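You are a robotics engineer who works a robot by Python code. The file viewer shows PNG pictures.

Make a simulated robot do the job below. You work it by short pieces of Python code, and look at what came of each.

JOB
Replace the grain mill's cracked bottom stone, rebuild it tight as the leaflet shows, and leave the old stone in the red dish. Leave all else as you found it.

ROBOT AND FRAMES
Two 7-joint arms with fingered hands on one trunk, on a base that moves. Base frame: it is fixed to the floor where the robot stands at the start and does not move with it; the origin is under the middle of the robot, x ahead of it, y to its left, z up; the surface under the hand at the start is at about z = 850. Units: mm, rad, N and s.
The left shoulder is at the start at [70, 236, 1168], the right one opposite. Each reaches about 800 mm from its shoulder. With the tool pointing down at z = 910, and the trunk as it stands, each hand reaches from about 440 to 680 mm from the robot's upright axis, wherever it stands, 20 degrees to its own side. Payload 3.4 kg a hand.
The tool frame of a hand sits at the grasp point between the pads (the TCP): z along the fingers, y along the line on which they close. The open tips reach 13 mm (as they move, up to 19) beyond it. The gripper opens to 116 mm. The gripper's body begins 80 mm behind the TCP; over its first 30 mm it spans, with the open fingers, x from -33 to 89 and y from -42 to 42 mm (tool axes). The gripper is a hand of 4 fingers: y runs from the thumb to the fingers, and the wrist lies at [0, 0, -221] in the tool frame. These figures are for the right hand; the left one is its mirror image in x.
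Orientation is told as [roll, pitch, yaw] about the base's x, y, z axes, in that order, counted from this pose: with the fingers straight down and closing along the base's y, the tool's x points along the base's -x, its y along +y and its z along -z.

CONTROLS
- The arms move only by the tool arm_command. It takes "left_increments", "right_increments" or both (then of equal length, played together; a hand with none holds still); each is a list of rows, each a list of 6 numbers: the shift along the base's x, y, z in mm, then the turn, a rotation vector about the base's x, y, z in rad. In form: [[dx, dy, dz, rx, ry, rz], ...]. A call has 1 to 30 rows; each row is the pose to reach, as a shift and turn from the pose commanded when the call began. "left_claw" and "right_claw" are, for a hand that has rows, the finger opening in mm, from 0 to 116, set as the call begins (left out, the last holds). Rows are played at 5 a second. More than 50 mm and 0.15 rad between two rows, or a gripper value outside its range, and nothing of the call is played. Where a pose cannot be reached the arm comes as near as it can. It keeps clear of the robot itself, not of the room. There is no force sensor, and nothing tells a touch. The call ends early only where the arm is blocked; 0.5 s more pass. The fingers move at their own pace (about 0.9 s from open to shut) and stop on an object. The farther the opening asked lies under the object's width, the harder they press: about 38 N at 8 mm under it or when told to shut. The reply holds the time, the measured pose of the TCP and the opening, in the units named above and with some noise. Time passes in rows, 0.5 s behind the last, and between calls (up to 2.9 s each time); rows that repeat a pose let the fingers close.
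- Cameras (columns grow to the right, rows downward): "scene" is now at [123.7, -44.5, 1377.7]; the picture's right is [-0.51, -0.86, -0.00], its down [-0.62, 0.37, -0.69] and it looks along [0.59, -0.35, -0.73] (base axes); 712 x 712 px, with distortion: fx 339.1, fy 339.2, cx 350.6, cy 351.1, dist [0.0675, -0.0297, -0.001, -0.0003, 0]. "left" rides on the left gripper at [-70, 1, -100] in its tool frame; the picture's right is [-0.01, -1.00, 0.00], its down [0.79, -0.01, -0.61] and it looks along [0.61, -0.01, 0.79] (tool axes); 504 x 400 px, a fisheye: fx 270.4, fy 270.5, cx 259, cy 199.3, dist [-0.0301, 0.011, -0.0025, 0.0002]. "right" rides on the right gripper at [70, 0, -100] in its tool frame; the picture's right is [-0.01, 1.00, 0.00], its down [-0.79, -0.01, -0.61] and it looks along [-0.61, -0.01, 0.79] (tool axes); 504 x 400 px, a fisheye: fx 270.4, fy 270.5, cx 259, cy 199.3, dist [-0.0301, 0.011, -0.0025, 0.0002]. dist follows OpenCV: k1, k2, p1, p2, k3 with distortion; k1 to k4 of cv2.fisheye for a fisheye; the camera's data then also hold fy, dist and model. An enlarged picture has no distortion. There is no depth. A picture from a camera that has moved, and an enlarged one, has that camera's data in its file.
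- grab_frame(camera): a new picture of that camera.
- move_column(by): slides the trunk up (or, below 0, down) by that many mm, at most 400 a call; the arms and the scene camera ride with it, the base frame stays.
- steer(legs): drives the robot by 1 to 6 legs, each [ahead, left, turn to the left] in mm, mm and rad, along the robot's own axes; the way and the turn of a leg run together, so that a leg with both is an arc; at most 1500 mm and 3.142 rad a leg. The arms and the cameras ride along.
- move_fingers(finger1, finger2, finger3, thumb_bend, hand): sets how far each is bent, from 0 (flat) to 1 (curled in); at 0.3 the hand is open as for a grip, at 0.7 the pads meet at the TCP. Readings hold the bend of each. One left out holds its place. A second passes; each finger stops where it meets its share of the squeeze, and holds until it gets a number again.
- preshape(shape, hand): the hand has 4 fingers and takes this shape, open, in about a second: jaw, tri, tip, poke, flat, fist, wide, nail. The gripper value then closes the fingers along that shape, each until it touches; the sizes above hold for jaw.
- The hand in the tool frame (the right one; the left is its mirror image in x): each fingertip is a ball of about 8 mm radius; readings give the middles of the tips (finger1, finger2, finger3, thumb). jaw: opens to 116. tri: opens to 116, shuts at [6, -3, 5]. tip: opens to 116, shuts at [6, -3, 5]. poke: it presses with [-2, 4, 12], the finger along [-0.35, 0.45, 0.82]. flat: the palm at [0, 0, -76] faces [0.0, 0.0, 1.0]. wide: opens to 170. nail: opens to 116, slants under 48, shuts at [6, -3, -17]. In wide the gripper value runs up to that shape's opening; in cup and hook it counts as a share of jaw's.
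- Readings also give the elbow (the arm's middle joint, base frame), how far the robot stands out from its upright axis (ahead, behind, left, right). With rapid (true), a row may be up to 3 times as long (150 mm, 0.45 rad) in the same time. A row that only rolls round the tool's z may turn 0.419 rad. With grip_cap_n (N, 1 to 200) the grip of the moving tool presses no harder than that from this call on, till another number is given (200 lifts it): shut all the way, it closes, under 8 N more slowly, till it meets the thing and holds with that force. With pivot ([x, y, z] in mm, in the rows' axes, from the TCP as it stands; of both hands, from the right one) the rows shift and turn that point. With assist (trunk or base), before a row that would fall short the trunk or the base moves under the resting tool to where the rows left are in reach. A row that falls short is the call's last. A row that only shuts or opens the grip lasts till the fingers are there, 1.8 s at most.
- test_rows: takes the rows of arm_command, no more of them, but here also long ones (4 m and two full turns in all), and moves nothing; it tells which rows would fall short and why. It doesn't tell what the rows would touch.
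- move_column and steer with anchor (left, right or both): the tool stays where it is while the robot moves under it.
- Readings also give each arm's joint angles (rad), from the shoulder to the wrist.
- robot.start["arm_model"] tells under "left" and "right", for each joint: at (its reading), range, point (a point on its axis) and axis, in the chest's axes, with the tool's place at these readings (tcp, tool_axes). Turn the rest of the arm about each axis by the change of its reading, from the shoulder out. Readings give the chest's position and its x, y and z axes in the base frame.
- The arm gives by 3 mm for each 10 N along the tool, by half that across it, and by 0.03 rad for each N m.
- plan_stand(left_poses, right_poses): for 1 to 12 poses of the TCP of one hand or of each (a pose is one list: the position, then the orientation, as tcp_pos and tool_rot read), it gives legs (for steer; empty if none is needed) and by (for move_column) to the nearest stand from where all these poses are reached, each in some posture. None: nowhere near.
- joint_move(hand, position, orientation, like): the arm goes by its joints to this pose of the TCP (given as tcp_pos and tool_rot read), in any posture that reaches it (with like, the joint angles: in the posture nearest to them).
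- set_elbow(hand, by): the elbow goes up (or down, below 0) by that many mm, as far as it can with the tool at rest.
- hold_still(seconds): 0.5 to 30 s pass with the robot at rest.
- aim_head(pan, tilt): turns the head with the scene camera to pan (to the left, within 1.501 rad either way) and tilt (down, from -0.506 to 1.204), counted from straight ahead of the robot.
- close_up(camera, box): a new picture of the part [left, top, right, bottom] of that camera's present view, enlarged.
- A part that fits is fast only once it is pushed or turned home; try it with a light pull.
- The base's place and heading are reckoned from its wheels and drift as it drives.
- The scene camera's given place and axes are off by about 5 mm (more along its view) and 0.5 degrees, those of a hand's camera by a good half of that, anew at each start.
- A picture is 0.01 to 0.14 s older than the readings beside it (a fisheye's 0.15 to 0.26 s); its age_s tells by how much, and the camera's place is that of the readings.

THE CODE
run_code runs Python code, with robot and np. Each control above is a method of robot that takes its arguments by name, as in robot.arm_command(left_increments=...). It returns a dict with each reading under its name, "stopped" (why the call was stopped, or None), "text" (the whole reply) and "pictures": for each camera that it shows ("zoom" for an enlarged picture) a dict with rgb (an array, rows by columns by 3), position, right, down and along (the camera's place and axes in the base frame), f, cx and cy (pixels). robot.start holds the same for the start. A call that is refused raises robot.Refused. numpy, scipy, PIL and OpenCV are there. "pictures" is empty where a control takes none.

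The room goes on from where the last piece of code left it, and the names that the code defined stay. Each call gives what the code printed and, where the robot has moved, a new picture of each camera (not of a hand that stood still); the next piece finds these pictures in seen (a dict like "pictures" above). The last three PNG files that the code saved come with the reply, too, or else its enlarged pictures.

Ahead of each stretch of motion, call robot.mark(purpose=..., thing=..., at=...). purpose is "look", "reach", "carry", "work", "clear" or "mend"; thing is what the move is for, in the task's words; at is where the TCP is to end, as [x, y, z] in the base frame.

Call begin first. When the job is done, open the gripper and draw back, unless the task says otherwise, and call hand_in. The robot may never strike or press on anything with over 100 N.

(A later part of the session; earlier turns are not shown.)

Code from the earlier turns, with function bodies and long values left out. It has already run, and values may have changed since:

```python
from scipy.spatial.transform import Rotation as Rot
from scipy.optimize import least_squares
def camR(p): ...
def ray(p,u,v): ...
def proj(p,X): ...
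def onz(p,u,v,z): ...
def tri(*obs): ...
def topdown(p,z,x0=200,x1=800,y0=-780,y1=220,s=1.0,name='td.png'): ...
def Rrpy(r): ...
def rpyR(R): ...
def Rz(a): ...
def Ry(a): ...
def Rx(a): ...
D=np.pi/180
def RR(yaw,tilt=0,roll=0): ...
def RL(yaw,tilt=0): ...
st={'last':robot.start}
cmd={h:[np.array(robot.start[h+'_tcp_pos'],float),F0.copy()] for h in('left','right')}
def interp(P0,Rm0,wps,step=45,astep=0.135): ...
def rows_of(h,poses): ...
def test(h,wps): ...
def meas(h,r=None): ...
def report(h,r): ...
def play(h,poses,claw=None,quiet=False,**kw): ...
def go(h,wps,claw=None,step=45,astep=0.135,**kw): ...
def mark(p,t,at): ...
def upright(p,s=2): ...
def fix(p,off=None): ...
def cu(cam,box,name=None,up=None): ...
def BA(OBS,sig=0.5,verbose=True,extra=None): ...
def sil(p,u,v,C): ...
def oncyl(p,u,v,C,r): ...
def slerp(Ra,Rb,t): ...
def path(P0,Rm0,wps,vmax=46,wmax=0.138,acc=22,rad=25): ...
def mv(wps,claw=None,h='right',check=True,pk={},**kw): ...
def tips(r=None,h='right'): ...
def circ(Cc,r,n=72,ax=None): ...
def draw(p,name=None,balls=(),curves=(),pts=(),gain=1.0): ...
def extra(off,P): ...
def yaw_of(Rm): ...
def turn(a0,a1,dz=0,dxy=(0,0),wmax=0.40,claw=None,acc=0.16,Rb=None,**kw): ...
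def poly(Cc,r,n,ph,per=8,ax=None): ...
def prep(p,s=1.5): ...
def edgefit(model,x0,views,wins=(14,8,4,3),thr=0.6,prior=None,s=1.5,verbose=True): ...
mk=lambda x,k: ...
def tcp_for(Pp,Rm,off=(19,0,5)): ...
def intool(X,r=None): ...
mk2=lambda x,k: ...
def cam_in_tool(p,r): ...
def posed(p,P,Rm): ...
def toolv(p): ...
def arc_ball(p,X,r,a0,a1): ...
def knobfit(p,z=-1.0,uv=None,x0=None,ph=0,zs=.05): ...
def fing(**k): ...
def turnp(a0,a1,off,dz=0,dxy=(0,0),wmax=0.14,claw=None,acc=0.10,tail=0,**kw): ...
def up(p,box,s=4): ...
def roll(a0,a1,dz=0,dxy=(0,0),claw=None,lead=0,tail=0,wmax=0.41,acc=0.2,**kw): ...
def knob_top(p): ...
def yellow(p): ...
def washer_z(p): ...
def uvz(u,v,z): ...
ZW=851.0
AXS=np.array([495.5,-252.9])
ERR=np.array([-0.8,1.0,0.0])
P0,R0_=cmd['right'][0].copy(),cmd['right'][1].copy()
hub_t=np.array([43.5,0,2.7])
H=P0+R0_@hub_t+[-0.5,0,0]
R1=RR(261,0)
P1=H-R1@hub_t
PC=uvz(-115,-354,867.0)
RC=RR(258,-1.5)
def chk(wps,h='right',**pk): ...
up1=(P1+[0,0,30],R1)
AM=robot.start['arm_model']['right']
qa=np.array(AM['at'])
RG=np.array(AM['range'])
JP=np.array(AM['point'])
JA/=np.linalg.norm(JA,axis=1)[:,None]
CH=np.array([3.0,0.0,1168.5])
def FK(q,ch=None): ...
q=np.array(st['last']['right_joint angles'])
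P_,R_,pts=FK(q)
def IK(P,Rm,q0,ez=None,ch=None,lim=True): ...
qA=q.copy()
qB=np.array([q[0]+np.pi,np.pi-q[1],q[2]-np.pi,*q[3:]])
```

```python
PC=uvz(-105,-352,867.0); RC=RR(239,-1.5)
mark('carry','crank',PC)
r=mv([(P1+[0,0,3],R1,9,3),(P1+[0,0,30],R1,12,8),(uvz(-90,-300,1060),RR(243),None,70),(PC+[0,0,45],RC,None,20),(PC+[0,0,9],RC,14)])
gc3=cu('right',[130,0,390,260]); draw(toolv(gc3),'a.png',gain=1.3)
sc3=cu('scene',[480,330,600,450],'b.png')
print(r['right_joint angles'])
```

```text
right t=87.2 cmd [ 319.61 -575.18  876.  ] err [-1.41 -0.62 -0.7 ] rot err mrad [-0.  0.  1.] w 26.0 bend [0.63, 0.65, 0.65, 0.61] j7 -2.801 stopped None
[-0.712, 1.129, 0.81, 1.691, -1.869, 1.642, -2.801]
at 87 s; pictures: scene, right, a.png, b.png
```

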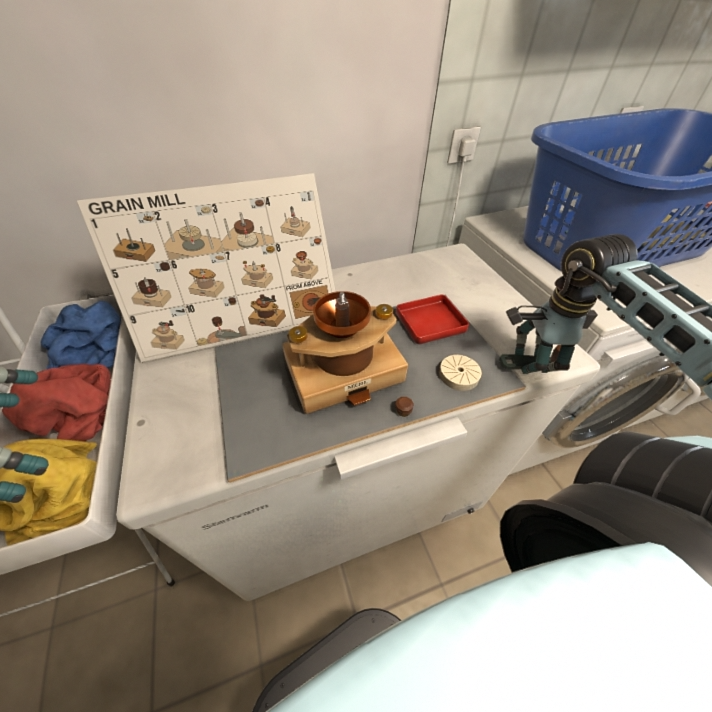

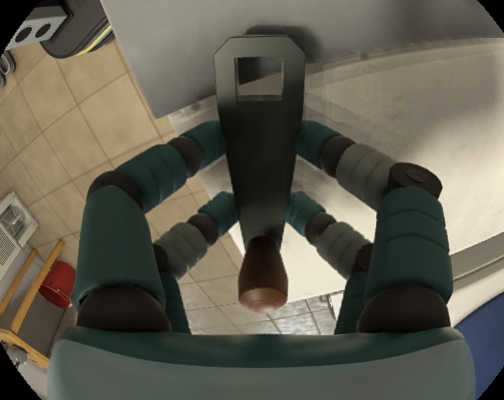

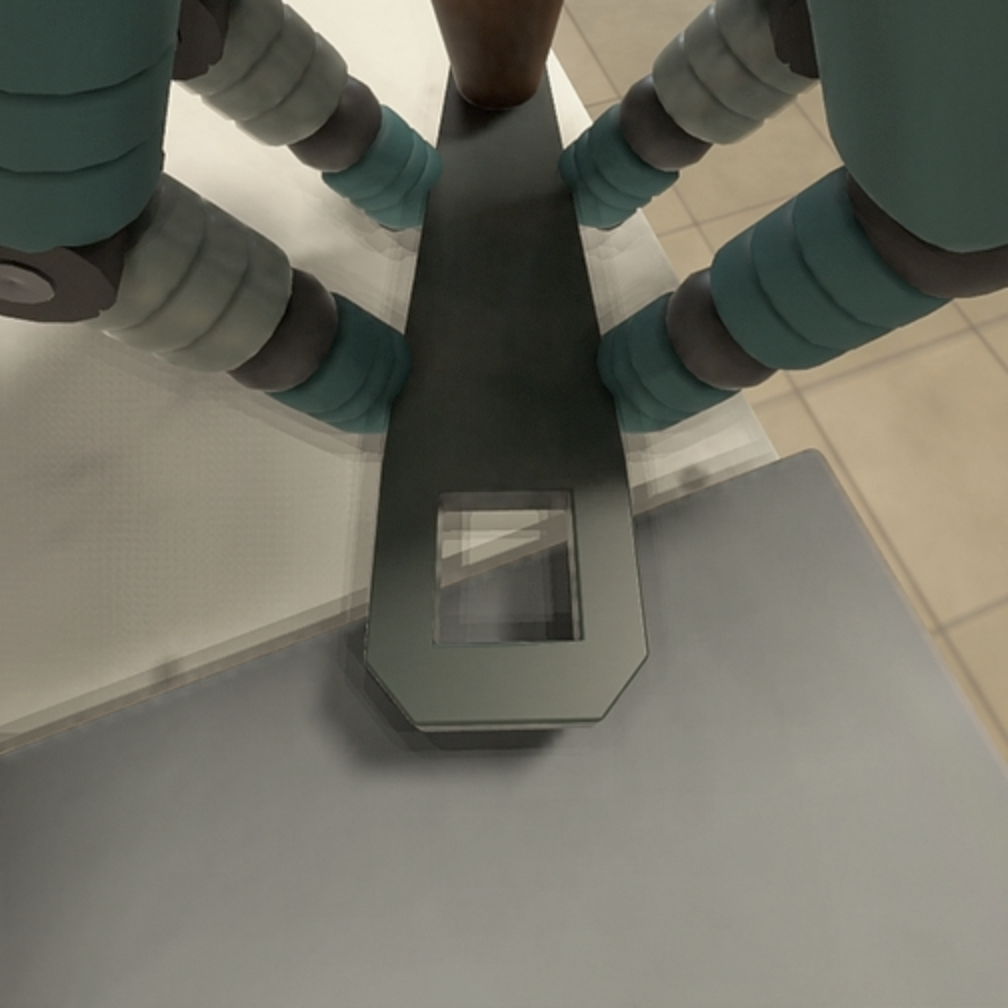

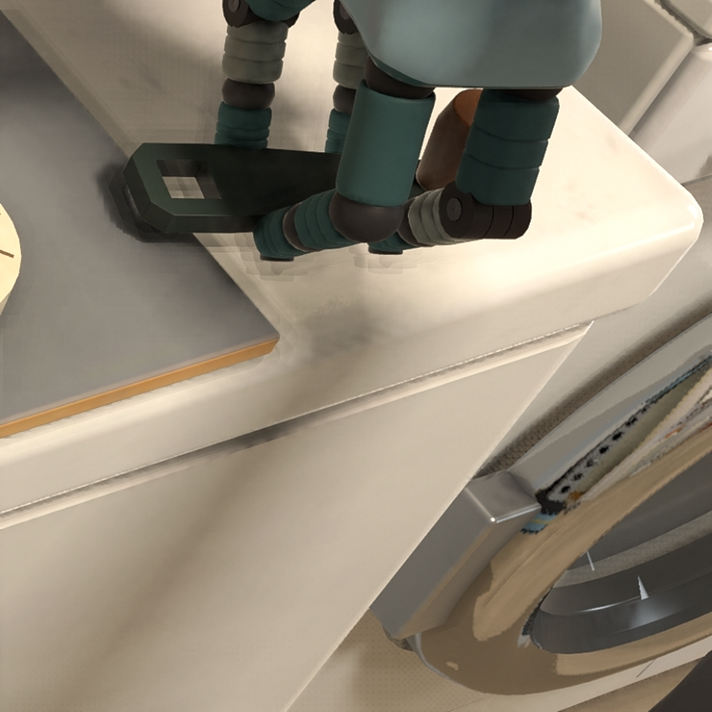

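```python
PC=uvz(-99,-350,866.8)
r=mv([(PC+[0,0,3],RC,8),(PC,RC,3)])
CRANK_DOWN=(cmd['right'][0].copy(),239)
mark('clear','crank',PC+[0,0,60])
r=play('right',[(PC,RC)],claw=46)
gc4=cu('right',[130,0,390,260]); draw(toolv(gc4),'a.png',gain=1.3)
sc3=cu('scene',[480,330,600,450],'b.png')
```

```text
right t=88.1 cmd [ 325.89 -574.47  866.8 ] err [-1.19  0.07  0.6 ] rot err mrad [-1. -2.  1.] w 26.0 bend [0.63, 0.65, 0.65, 0.61] j7 -2.794 stopped None
right t=89.4 cmd [ 325.89 -574.47  866.8 ] err [-1.39  0.17  0.8 ] rot err mrad [-1. -2.  1.] w 45.9 bend [0.54, 0.54, 0.55, 0.54] j7 -2.794 stopped None
at 89 s; pictures: scene, right, a.png, b.png
```

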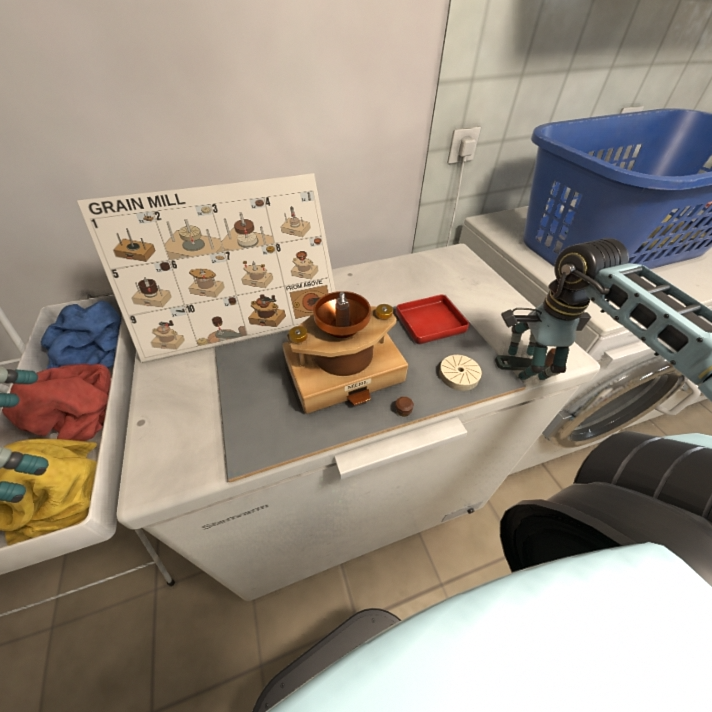

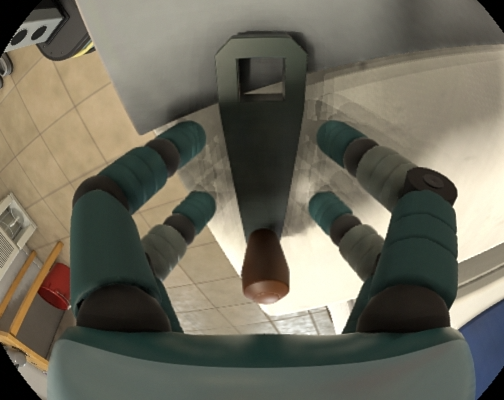

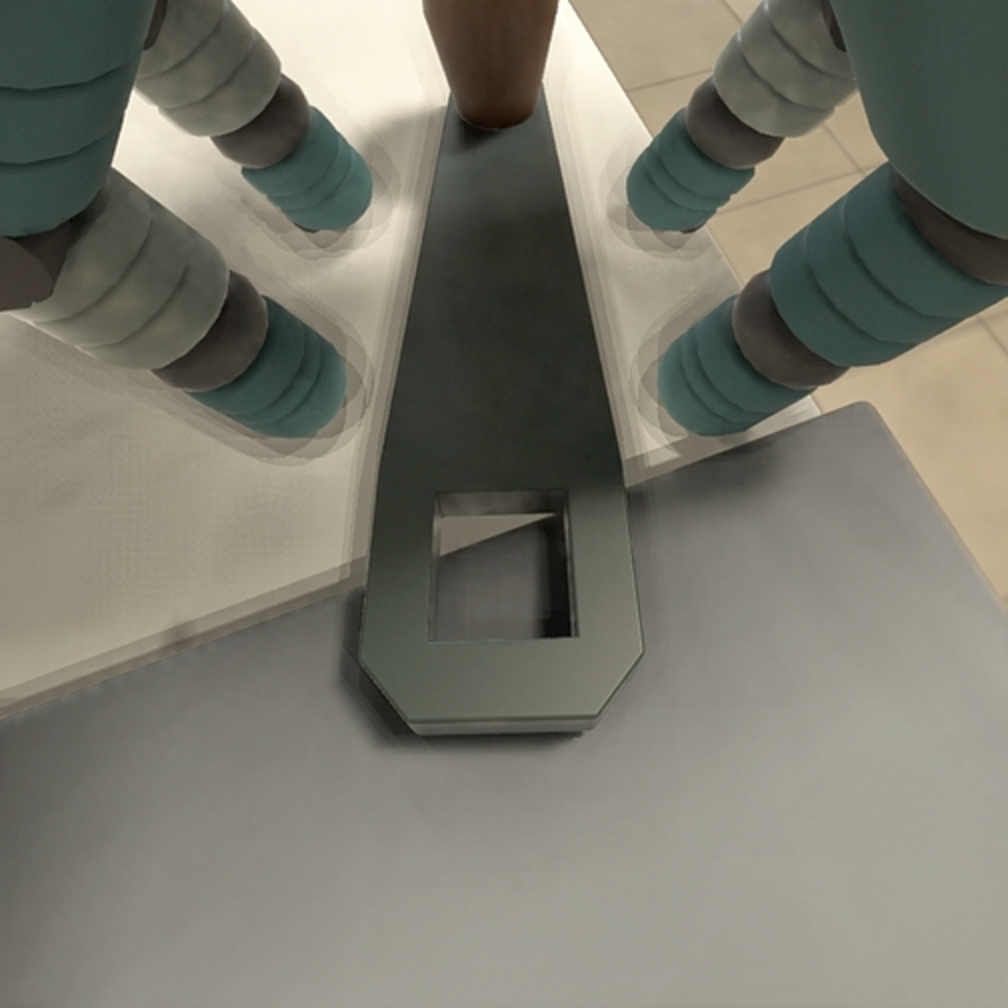

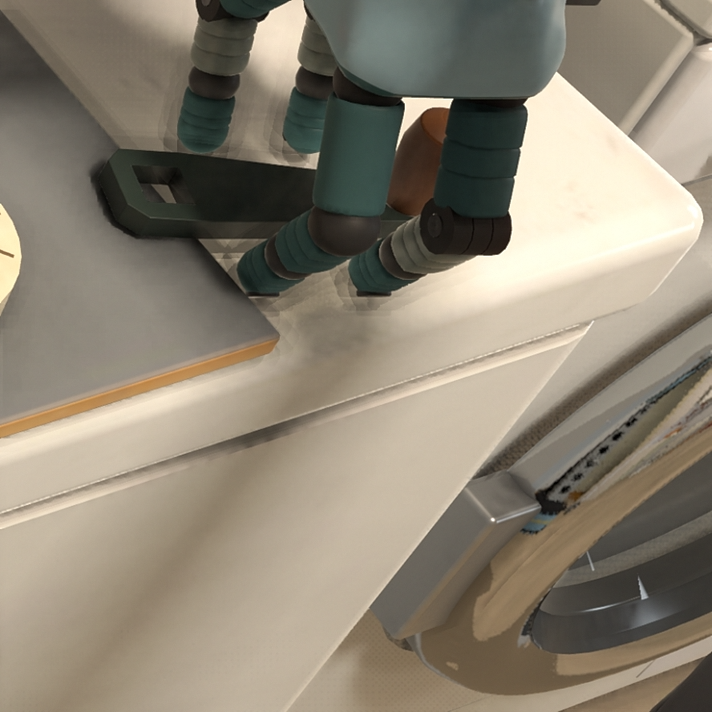

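```python
P0=cmd['right'][0].copy()
PH=np.array([495.8,-253.0,1019.5])-ERR
mark('reach','hopper',PH)
wps=[(P0+[0,0,60],RR(239),None,30),(uvz(-60,-210,1075),RR(200),None,70),(PH+[0,0,56],RR(150))]
print(chk(wps))
r=mv(wps); print(r['right_joint angles'],r['right_elbow'])
gh=cu('right',[130,0,390,260]); draw(toolv(gh),'a.png',gain=1.3)
lh=cu('left',[205,190,305,290],'b.png')
```

```text
every row is in reach
right t=93.4 cmd [ 496.6 -254.  1075.5] err [-2.5  3.1  0.7] rot err mrad [-0. -4. -1.] w 45.2 bend [0.54, 0.54, 0.54, 0.54] j7 -0.405 stopped None
[-0.803, 2.351, 0.935, 1.618, -1.065, 1.513, -0.405] [232.4, -416.2, 1302.4]
at 93 s; pictures: scene, right, a.png, b.png
```

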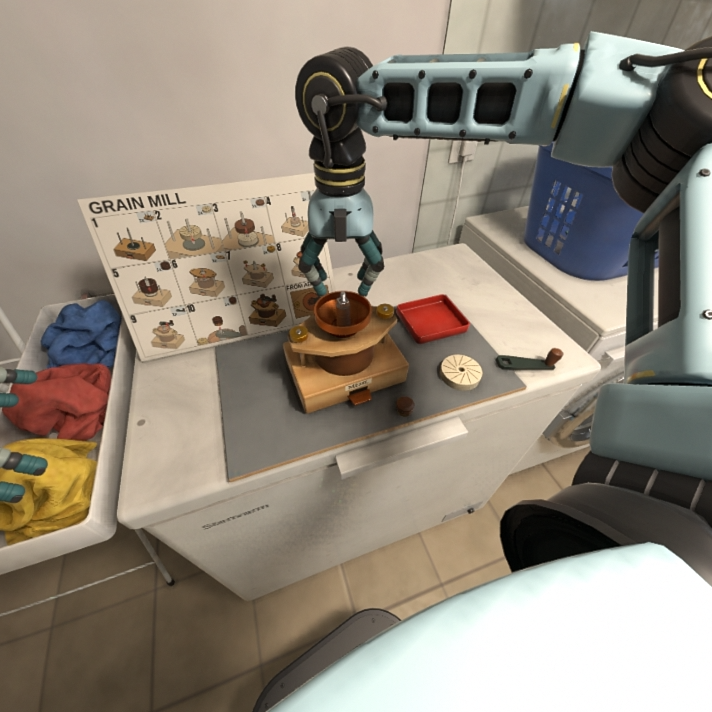

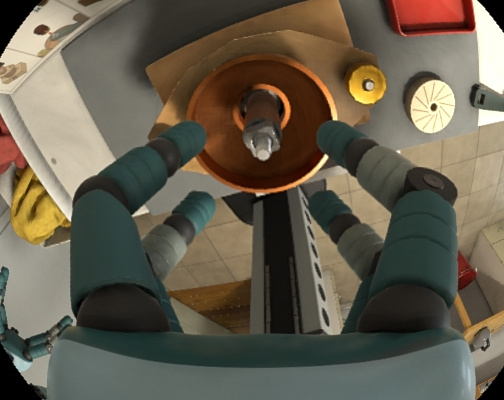

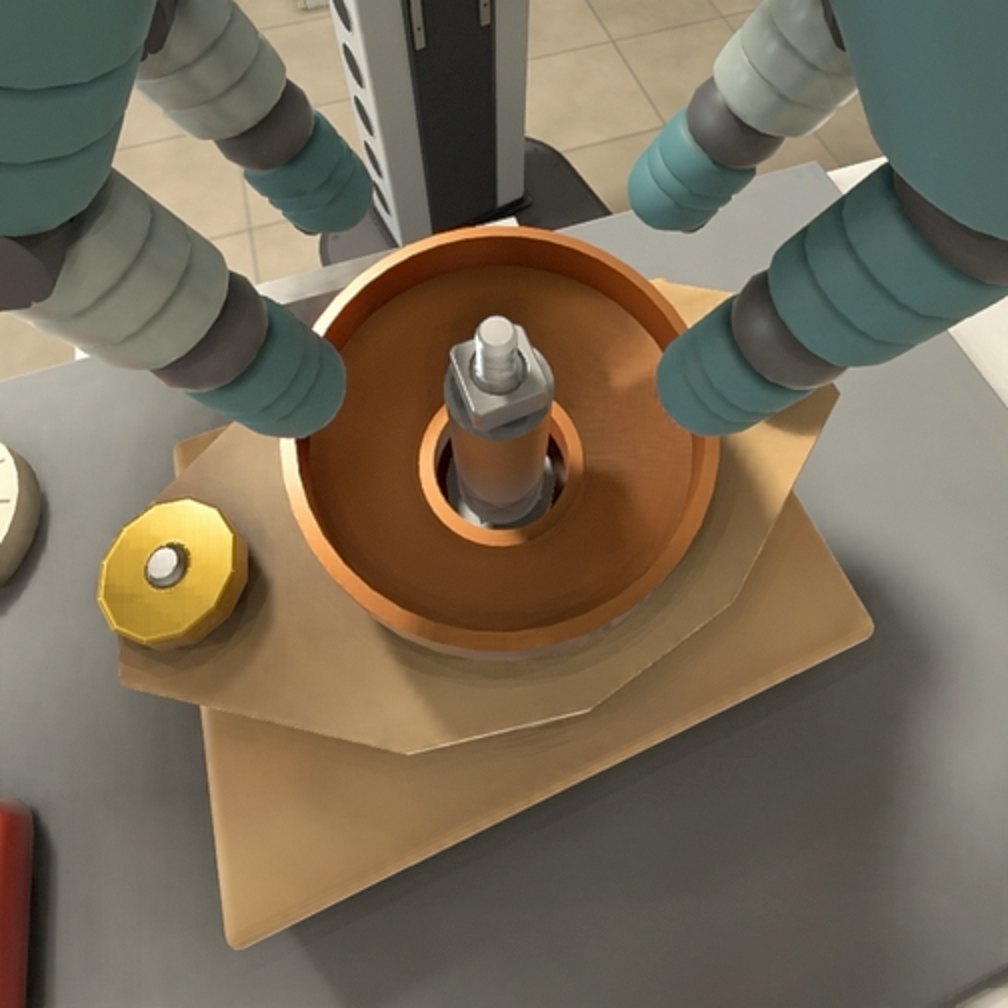

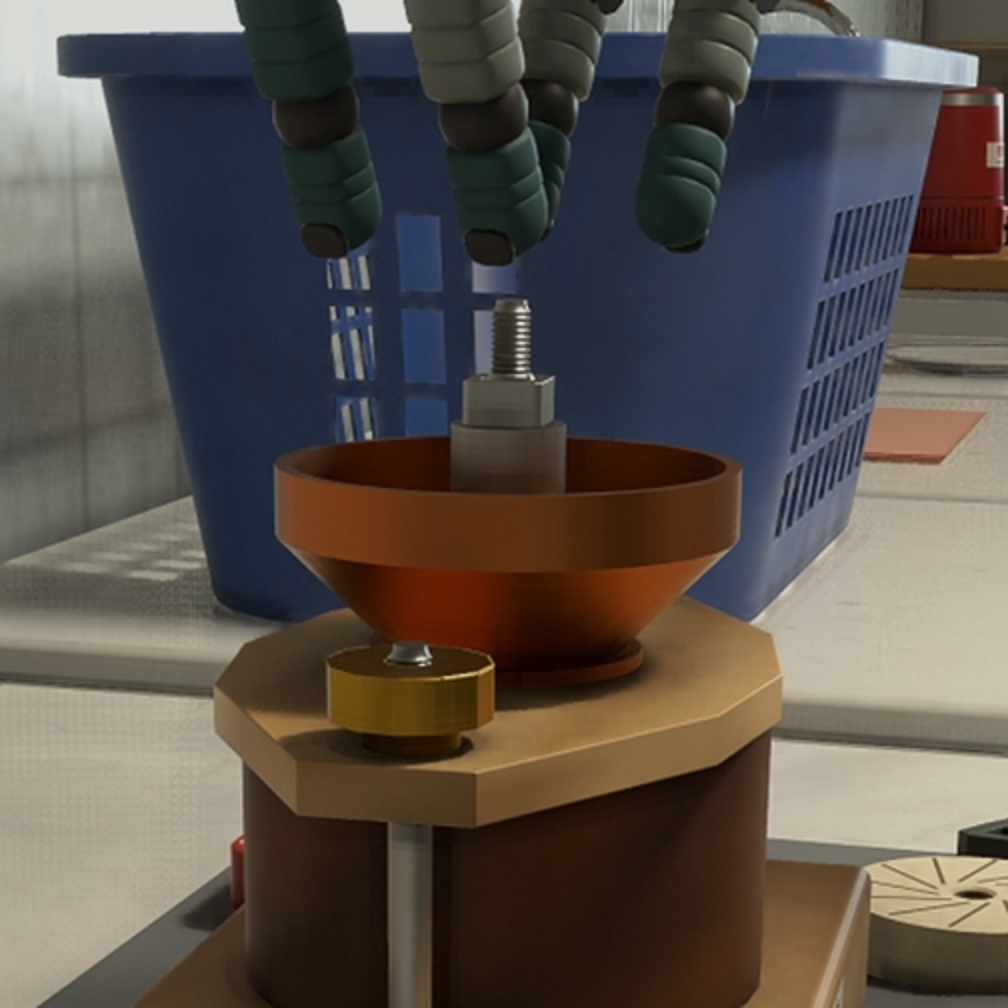

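```python
def circfit(p,z,r,x0,arcs=None,zs=.05,rs=1.,wins=(20,12,6,4,3)):
    tv=toolv(p)
    def m(x,k):
        if arcs is None: return [circ([x[0],x[1],x[3]],x[2],90)]
        return [np.array([x[0],x[1],x[3]])+x[2]*np.stack([np.cos(t),np.sin(t),0*t],1) for t in [np.linspace(a,b,int(abs(b-a)/4)+2)*D for a,b in arcs]]
    x=edgefit(m,[x0[0],x0[1],r,z],[tv],prior=[5,5,rs,zs],wins=wins)
    return x,draw(tv,curves=m(x,0),gain=1.4)
tv=fix(toolv(gh)); zt=1075.8-1021.7
pp=np.array([onz(tv,*uv,zt) for uv in [(280,455),(720,460),(500,226),(500,651)]]); print(pp)
x,I=circfit(gh,zt,46.8,[(pp[2,0]+pp[3,0])/2,(pp[0,1]+pp[1,1])/2],wins=(6,4,3)); I.save('a.png')
print('spindle',onz(tv,497,331,1075.8-1053.5))
PHo=uvz(5,-402,851+46)
print(PHo,chk([(PH,RR(150)),(PH+[0,0,90],RR(150)),(uvz(0,-330,1090),RR(110)),(PHo+[0,0,50],RR(100)),(PHo,RR(100))]))
```

```text
[[ 12.84  45.94  54.1 ]
 [ 14.14 -45.76  54.1 ]
 [-46.16   0.16  54.1 ]
 [ 48.29   0.06  54.1 ]]
fit [ 0.95  0.1  47.29 54.1 ] n [86] inl 0.92
spindle [ 0.92  0.64 22.3 ]
[ 416.81 -646.95  897.  ] every row is in reach
at 93 s; pictures: scene, a.png
```

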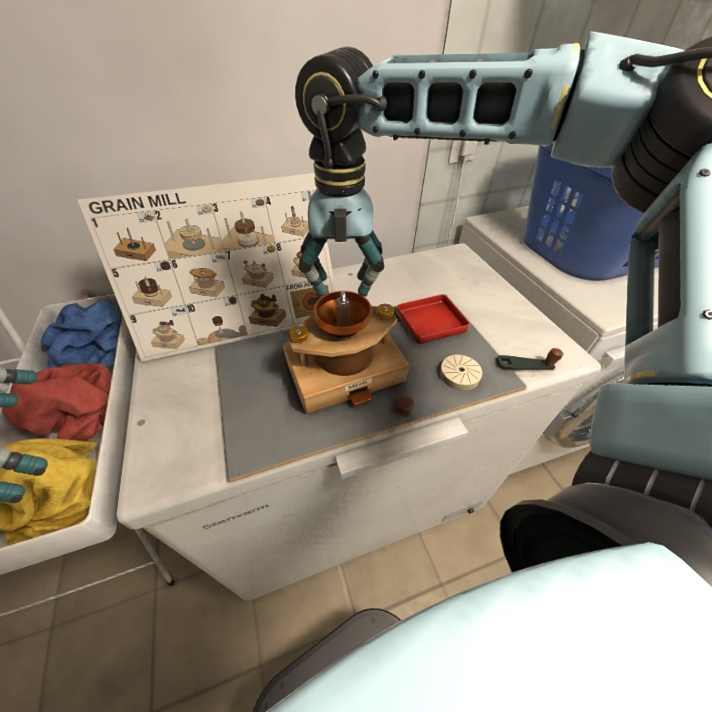

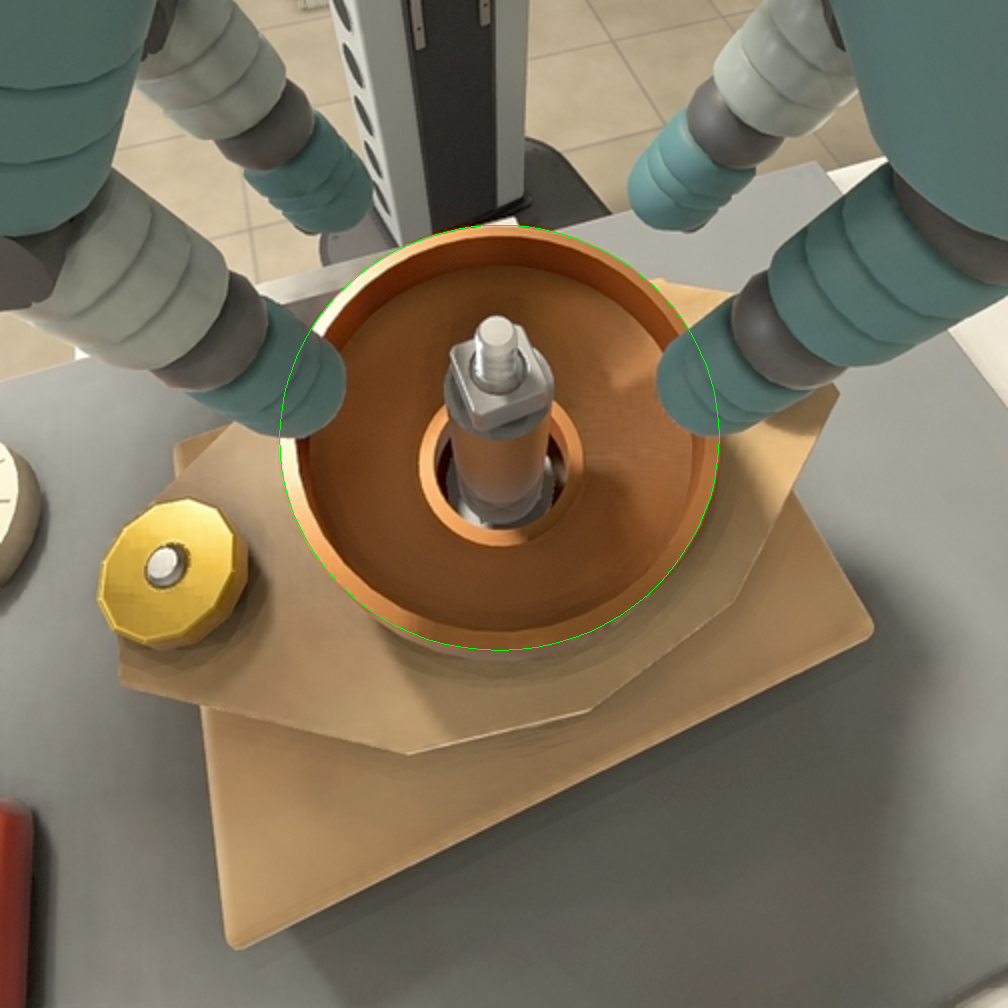

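```python
PH=np.array([497.3,-254.4,1019.0])
r=mv([(PH+[0,0,25],RR(150),14),(PH,RR(150),14)],claw=106)
r=play('right',[(PH,RR(150))],claw=70,grip_cap_n=18); print(r['right_fingertips'])
HOP_ON=(PH.copy(),150)
gh2=cu('right',[90,0,430,340]); lh2=cu('left',[205,190,305,290],'b.png')
mark('carry','hopper',PHo)
r=mv([(PH+[0,0,12],RR(150),10),(PH+[0,0,96],RR(150),30)])
gh3=cu('right',[90,0,430,340]); draw(toolv(gh3),'a.png',gain=1.3)
lh3=cu('left',[195,205,315,325],'c.png')
```

```text
right t=94.9 cmd [ 497.3 -254.4 1019. ] err [-2.1  0.8  0.9] rot err mrad [-1.  2.  2.] w 105.7 bend [0.34, 0.34, 0.34, 0.34] j7 -0.38 stopped None
right t=96.1 cmd [ 497.3 -254.4 1019. ] err [-2.1  0.9  1.1] rot err mrad [0. 1. 2.] w 78.6 bend [0.42, 0.42, 0.42, 0.44] j7 -0.38 stopped None
[[19.4, 48.3, 5.1], [-19.1, 48.1, 5.0], [-18.9, -47.9, 5.1], [19.2, -45.5, 5.0]]
right t=97.5 cmd [ 497.3 -254.4 1115. ] err [-3.2  1.3  0.3] rot err mrad [0. 1. 0.] w 78.2 bend [0.42, 0.42, 0.42, 0.45] j7 -0.429 stopped None
at 97 s; pictures: scene, right, b.png, a.png, c.png
```

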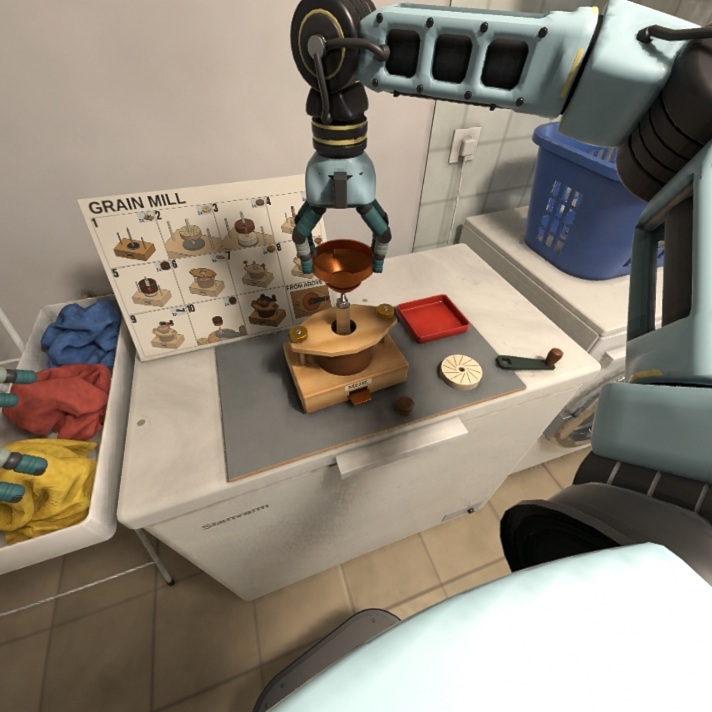

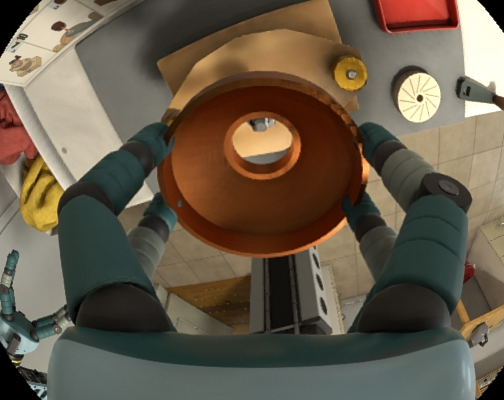

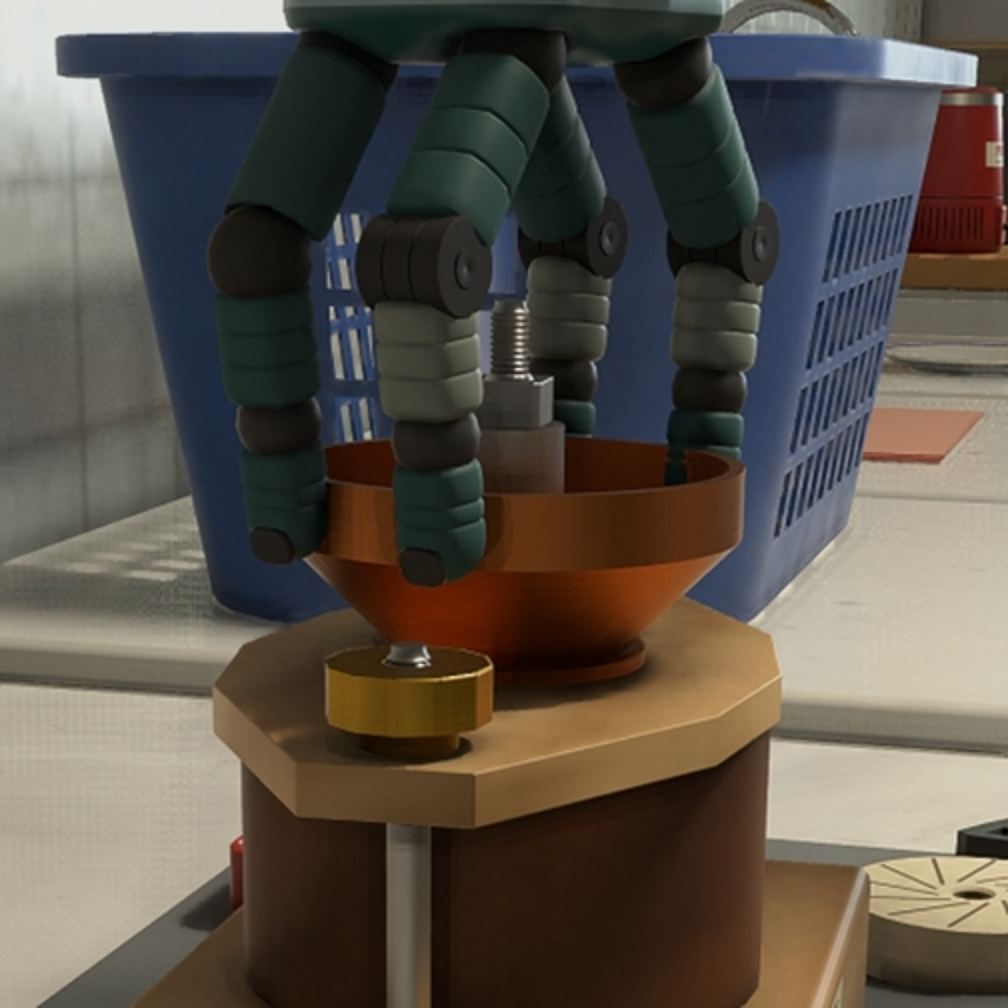

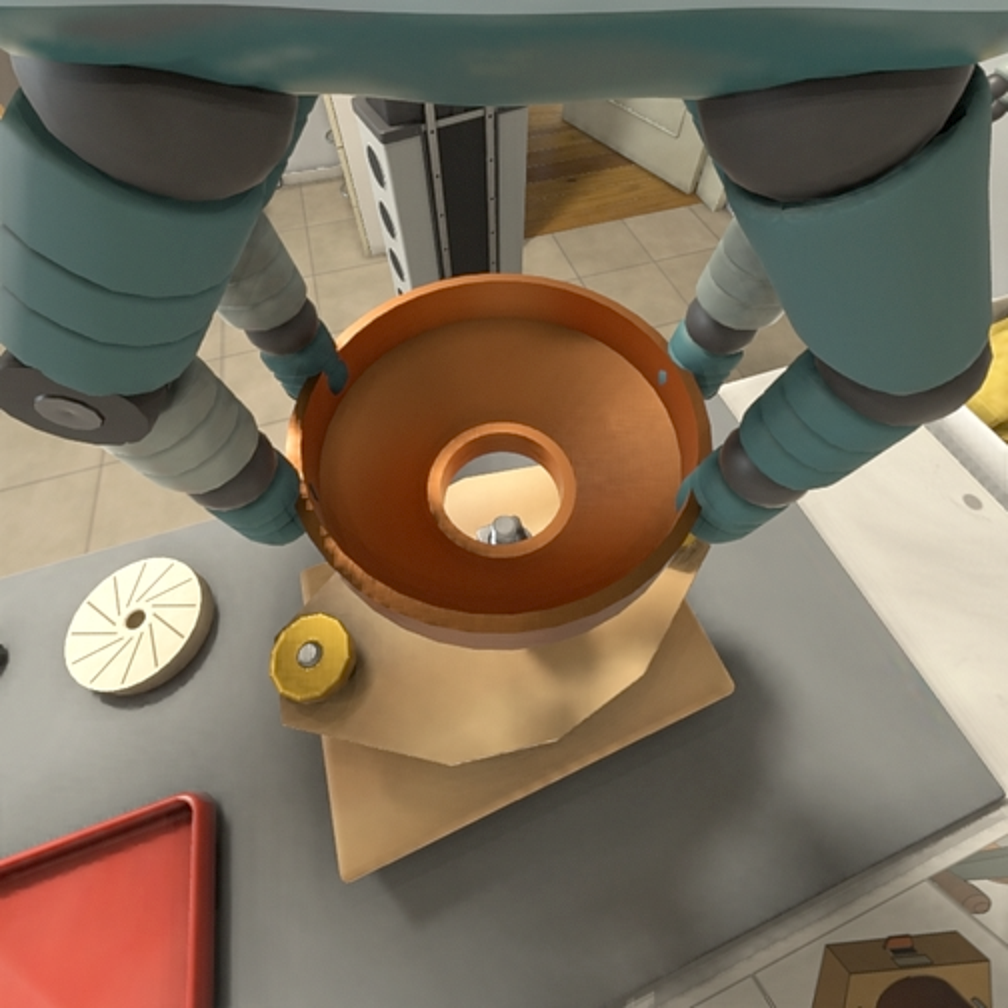

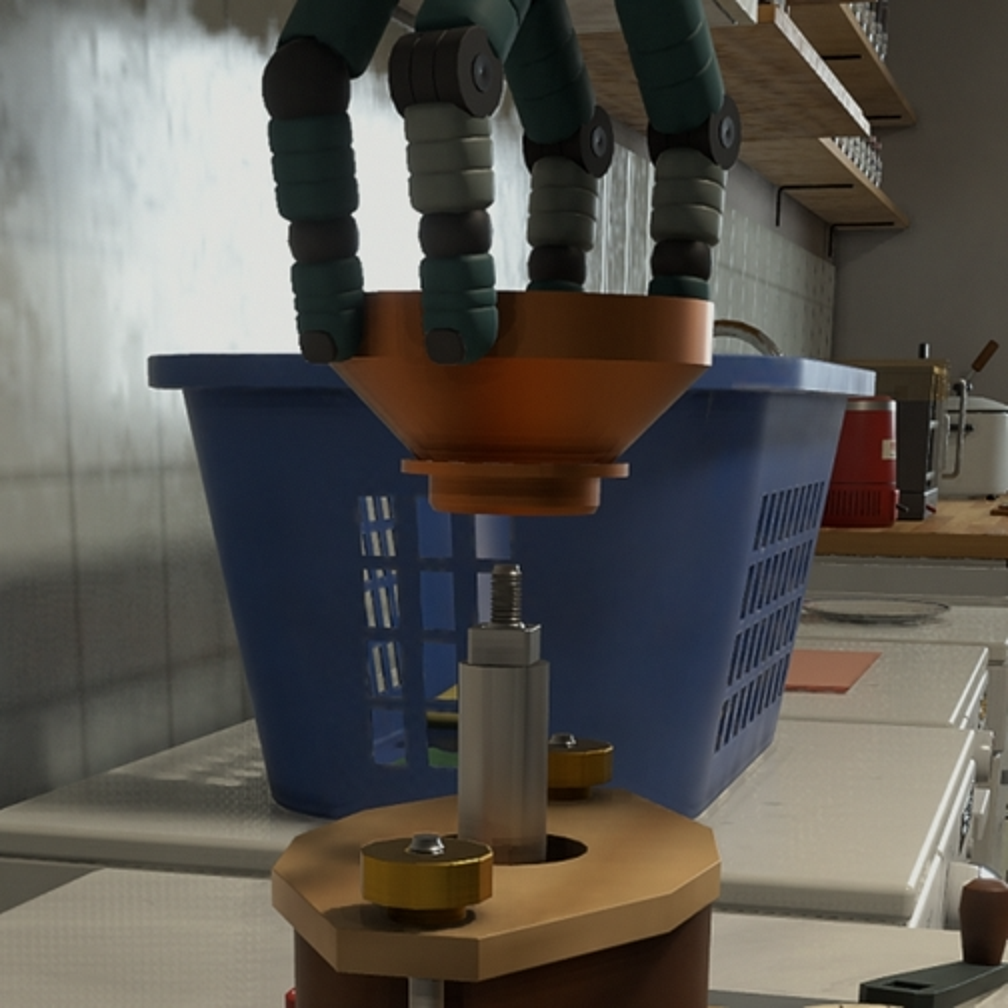

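```python
a_=sil(lh3,712,293,AXS); b_=sil(lh3,598,511,AXS); c_=sil(lh3,628,475,AXS); print(a_,b_,c_,sil(lh3,429,505,AXS), sil(lh3,402,470,AXS))
Hh=a_[1]-b_[1]; print(Hh)
zplace=ZW+Hh-(1021.7-1019.5)
PHo=uvz(8,-402,zplace+0.2); print(PHo)
r=mv([(uvz(0,-340,1105),RR(112),None,80),(PHo+[0,0,45],RR(100),None,20),(PHo+[0,0,6],RR(100),16,2),(PHo,RR(100),4)])
print(r['right_joint angles'])
sh=cu('scene',[440,270,560,390],'b.png'); gh4=cu('right',[90,0,430,340]); draw(toolv(gh4),'a.png',gain=1.3)
```

```text
(48.8, 1117.5) (23.1, 1066.7) (30.2, 1075.4) (-18.9, 1067.7) (-25.6, 1076.0)
50.799999999999955
[ 419.74 -647.58  899.8 ]
right t=101.1 cmd [ 419.74 -647.58  899.8 ] err [-4.54 -1.32 -1.7 ] rot err mrad [-2.  4.  1.] w 77.5 bend [0.42, 0.42, 0.42, 0.45] j7 -0.639 stopped None
[-0.984, 1.883, 0.483, 0.962, -1.115, 1.26, -0.639]
at 101 s; pictures: scene, right, b.png, a.png
```

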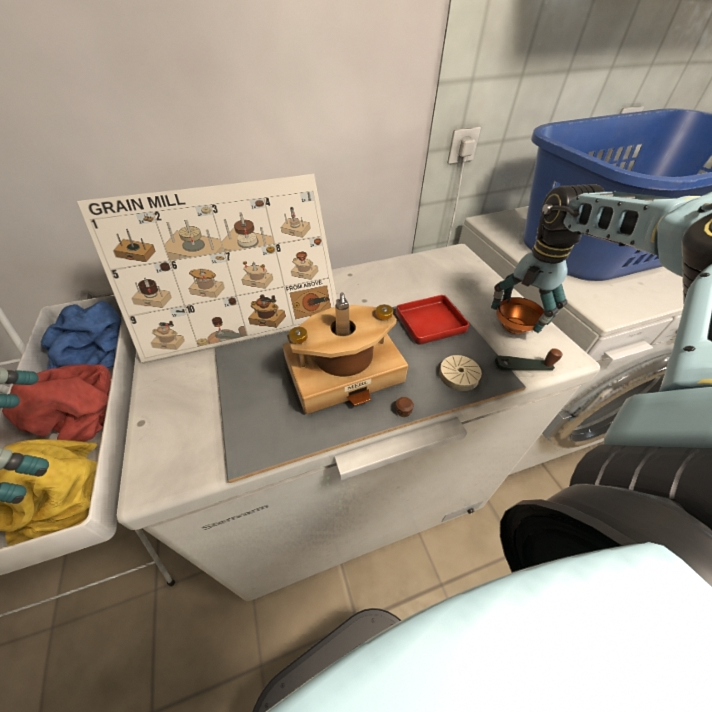

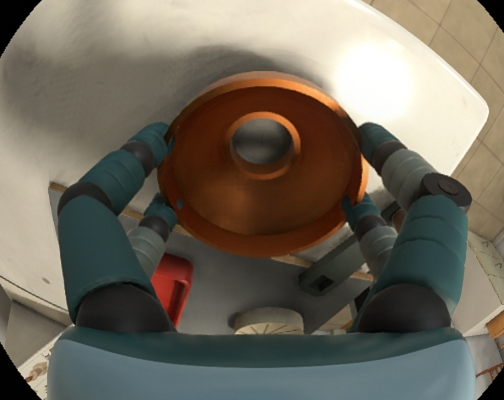

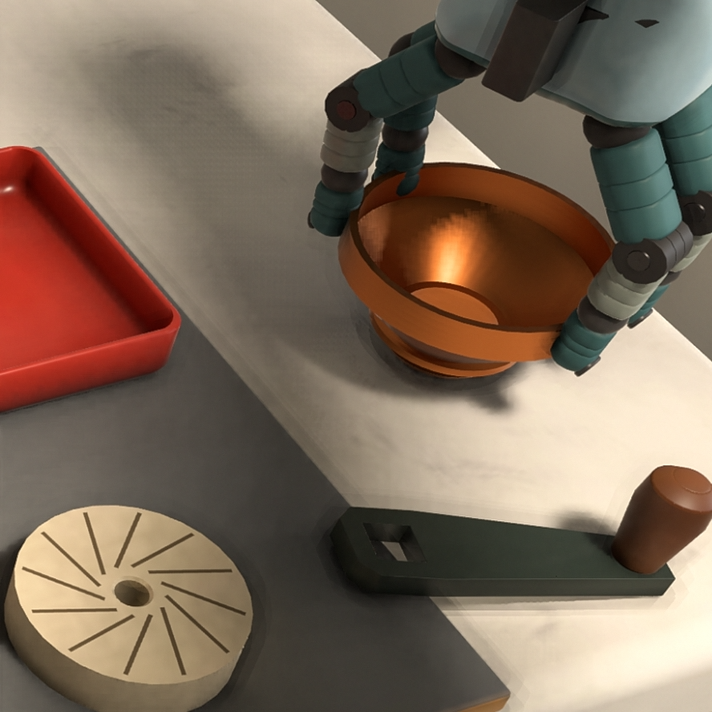

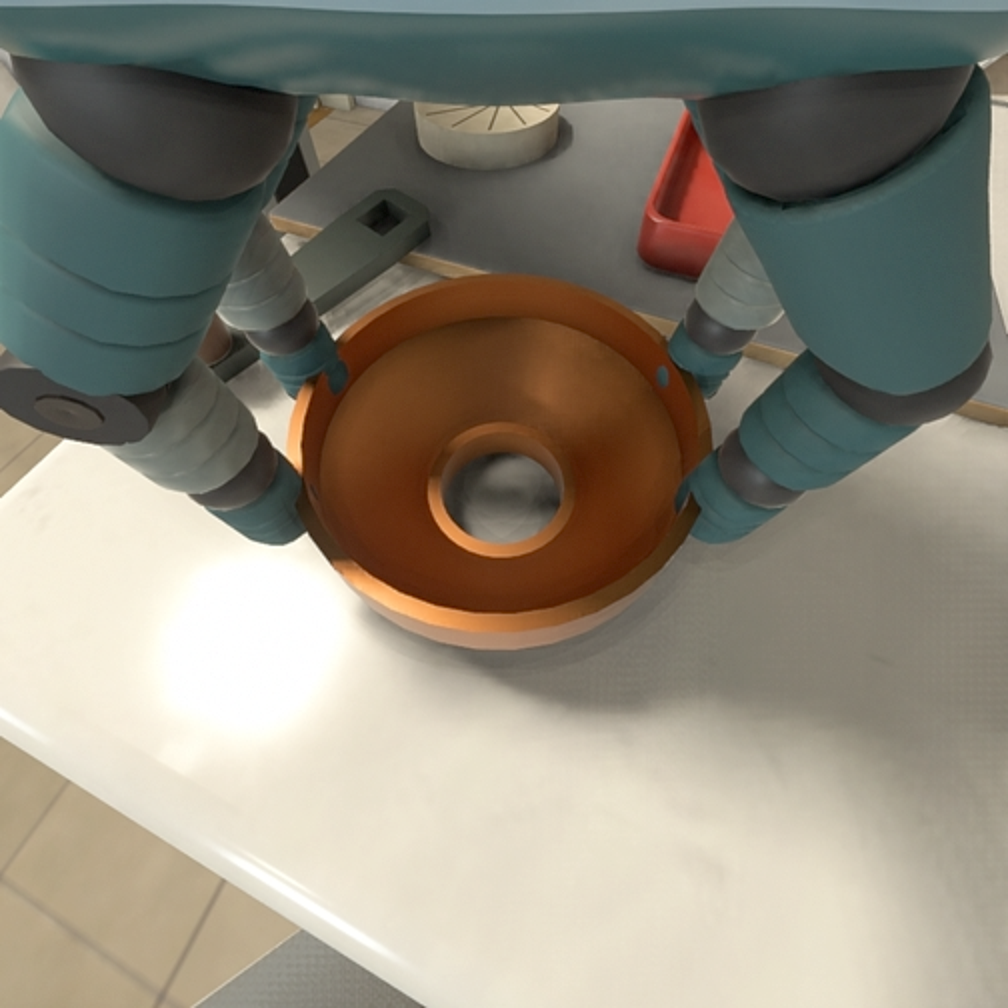

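```python
mark('clear','hopper',PHo+[0,0,60])
r=play('right',[(PHo-[0,0,.5],RR(100))],claw=106); HOP_DOWN=(cmd['right'][0].copy(),100)
gh5=cu('right',[90,0,430,340])
arcs=[(-40,40),(140,220)]
xa,I=circfit(gh4,-2.0,47.2,[0,0],arcs=arcs,zs=5,rs=.02,wins=(10,6,4,3)); xb,I=circfit(gh5,-2.0,47.2,[0,0],arcs=arcs,zs=5,rs=.02,wins=(14,8,4,3)); I.save('a.png')
qn=np.array(r['right_joint angles'])
for zs_ in (990,1040):
  for ez in (1160,1200):
    qs,e,el=IK(PHo*[1,1,0]+[-15,15,zs_],RR(100),qn)
    qB0=np.array([1.6,0.7,-1.3,1.6,-1.5,1.8,2.6])
    qt,e2,el2=IK(np.array([525,-186,1100.]),RR(-20),qB0,ez)
    print(np.round(qs,2),np.round(qt,2),round(e,1),round(e2,1))
    for t in np.linspace(0,1,9):
        p,R_,pts=FK(qs+(qt-qs)*t); print('   ',np.round(p),np.round(rpyR(R_)/D),np.round(pts[3]))
```

```text
right t=103.0 cmd [ 419.74 -647.58  899.3 ] err [-2.34  0.68 -0.8 ] rot err mrad [-3.  4.  1.] w 106.7 bend [0.33, 0.34, 0.33, 0.33] j7 -0.634 stopped None
fit [-1.27  0.71 47.2  -2.83] n [44] inl 0.96
fit [-1.15  1.16 47.2  -1.57] n [44] inl 0.96
[-0.61  1.77  0.51  1.1  -1.37  1.55 -0.53] [ 1.6   0.59 -1.14  1.39 -1.62  2.01  2.72] 0.0 3.4
    [ 405. -633.  990.] [  0.  -0. 100.] [ 131. -499. 1212.]
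    [ 372. -630.  964.] [ 2. -6. 74.] [ 104. -507. 1183.]
    [ 368. -597.  929.] [  9. -12.  51.] [  98. -507. 1145.]
    [ 391. -539.  905.] [ 19. -12.  32.] [ 113. -499. 1109.]
    [ 431. -465.  902.] [26. -7. 19.] [ 148. -484. 1084.]
    [ 473. -384.  927.] [28.  1. 11.] [ 195. -462. 1078.]
    [ 505. -307.  973.] [23.  7.  3.] [ 244. -434. 1095.]
    [ 523. -239. 1033.] [12.  8. -7.] [ 286. -401. 1134.]
    [ 525. -186. 1098.] [  0.  -0. -20.] [ 312. -364. 1190.]
[-0.61  1.77  0.51  1.1  -1.37  1.55 -0.53] [ 1.65  0.59 -1.21  1.38 -1.58  1.98  2.72] 0.0 0.0
    [ 405. -633.  990.] [  0.  -0. 100.] [ 131. -499. 1212.]
    [ 372. -630.  964.] [ 1. -7. 74.] [ 104. -507. 1183.]
    [ 369. -595.  929.] [  9. -12.  51.] [  98. -507. 1146.]
    [ 393. -536.  904.] [ 19. -12.  32.] [ 114. -499. 1110.]
    [ 434. -461.  903.] [27. -7. 19.] [ 150. -484. 1086.]
    [ 476. -380.  929.] [29.  0. 11.] [ 197. -462. 1081.]
    [ 508. -302.  976.] [24.  7.  4.] [ 246. -434. 1100.]
    [ 524. -236. 1036.] [13.  8. -6.] [ 287. -401. 1142.]
    [ 525. -186. 1100.] [  0.  -0. -20.] [ 310. -365. 1200.]
[-0.52  1.84  0.5   1.05 -1.35  1.65 -0.55] [ 1.6   0.59 -1.14  1.39 -1.62  2.01  2.72] 0.0 3.4
    [ 405. -633. 1040.] [  0.  -0. 100.] [ 135. -494. 1231.]
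    [ 369. -635. 1006.] [ 2. -6. 73.] [ 107. -505. 1200.]
    [ 363. -607.  964.] [  9. -11.  50.] [  99. -508. 1160.]
    [ 385. -552.  932.] [ 19. -11.  32.] [ 114. -502. 1121.]
    [ 425. -479.  922.] [26. -6. 19.] [ 148. -487. 1094.]
    [ 469. -398.  940.] [28.  1. 11.] [ 194. -465. 1086.]
    [ 503. -317.  981.] [23.  7.  3.] [ 243. -437. 1100.]
    [ 522. -245. 1037.] [12.  8. -7.] [ 285. -403. 1137.]
    [ 525. -186. 1098.] [  0.  -0. -20.] [ 312. -364. 1190.]
[-0.52  1.84  0.5   1.05 -1.35  1.65 -0.55] [ 1.65  0.59 -1.21  1.38 -1.58  1.98  2.72] 0.0 0.0
    [ 405. -633. 1040.] [  0.  -0. 100.] [ 135. -494. 1231.]
    [ 369. -635. 1006.] [ 1. -7. 73.] [ 107. -505. 1200.]
    [ 364. -606.  964.] [  9. -12.  50.] [  99. -508. 1160.]
    [ 387. -550.  932.] [ 19. -12.  32.] [ 115. -502. 1122.]
    [ 429. -476.  923.] [27. -7. 19.] [ 149. -487. 1096.]
    [ 472. -394.  943.] [29.  1. 11.] [ 196. -465. 1089.]
    [ 506. -313.  985.] [23.  7.  3.] [ 245. -437. 1106.]
    [ 523. -242. 1040.] [12.  8. -7.] [ 286. -403. 1144.]
    [ 525. -186. 1100.] [  0.  -0. -20.] [ 310. -365. 1200.]
at 103 s; pictures: scene, right, a.png
```

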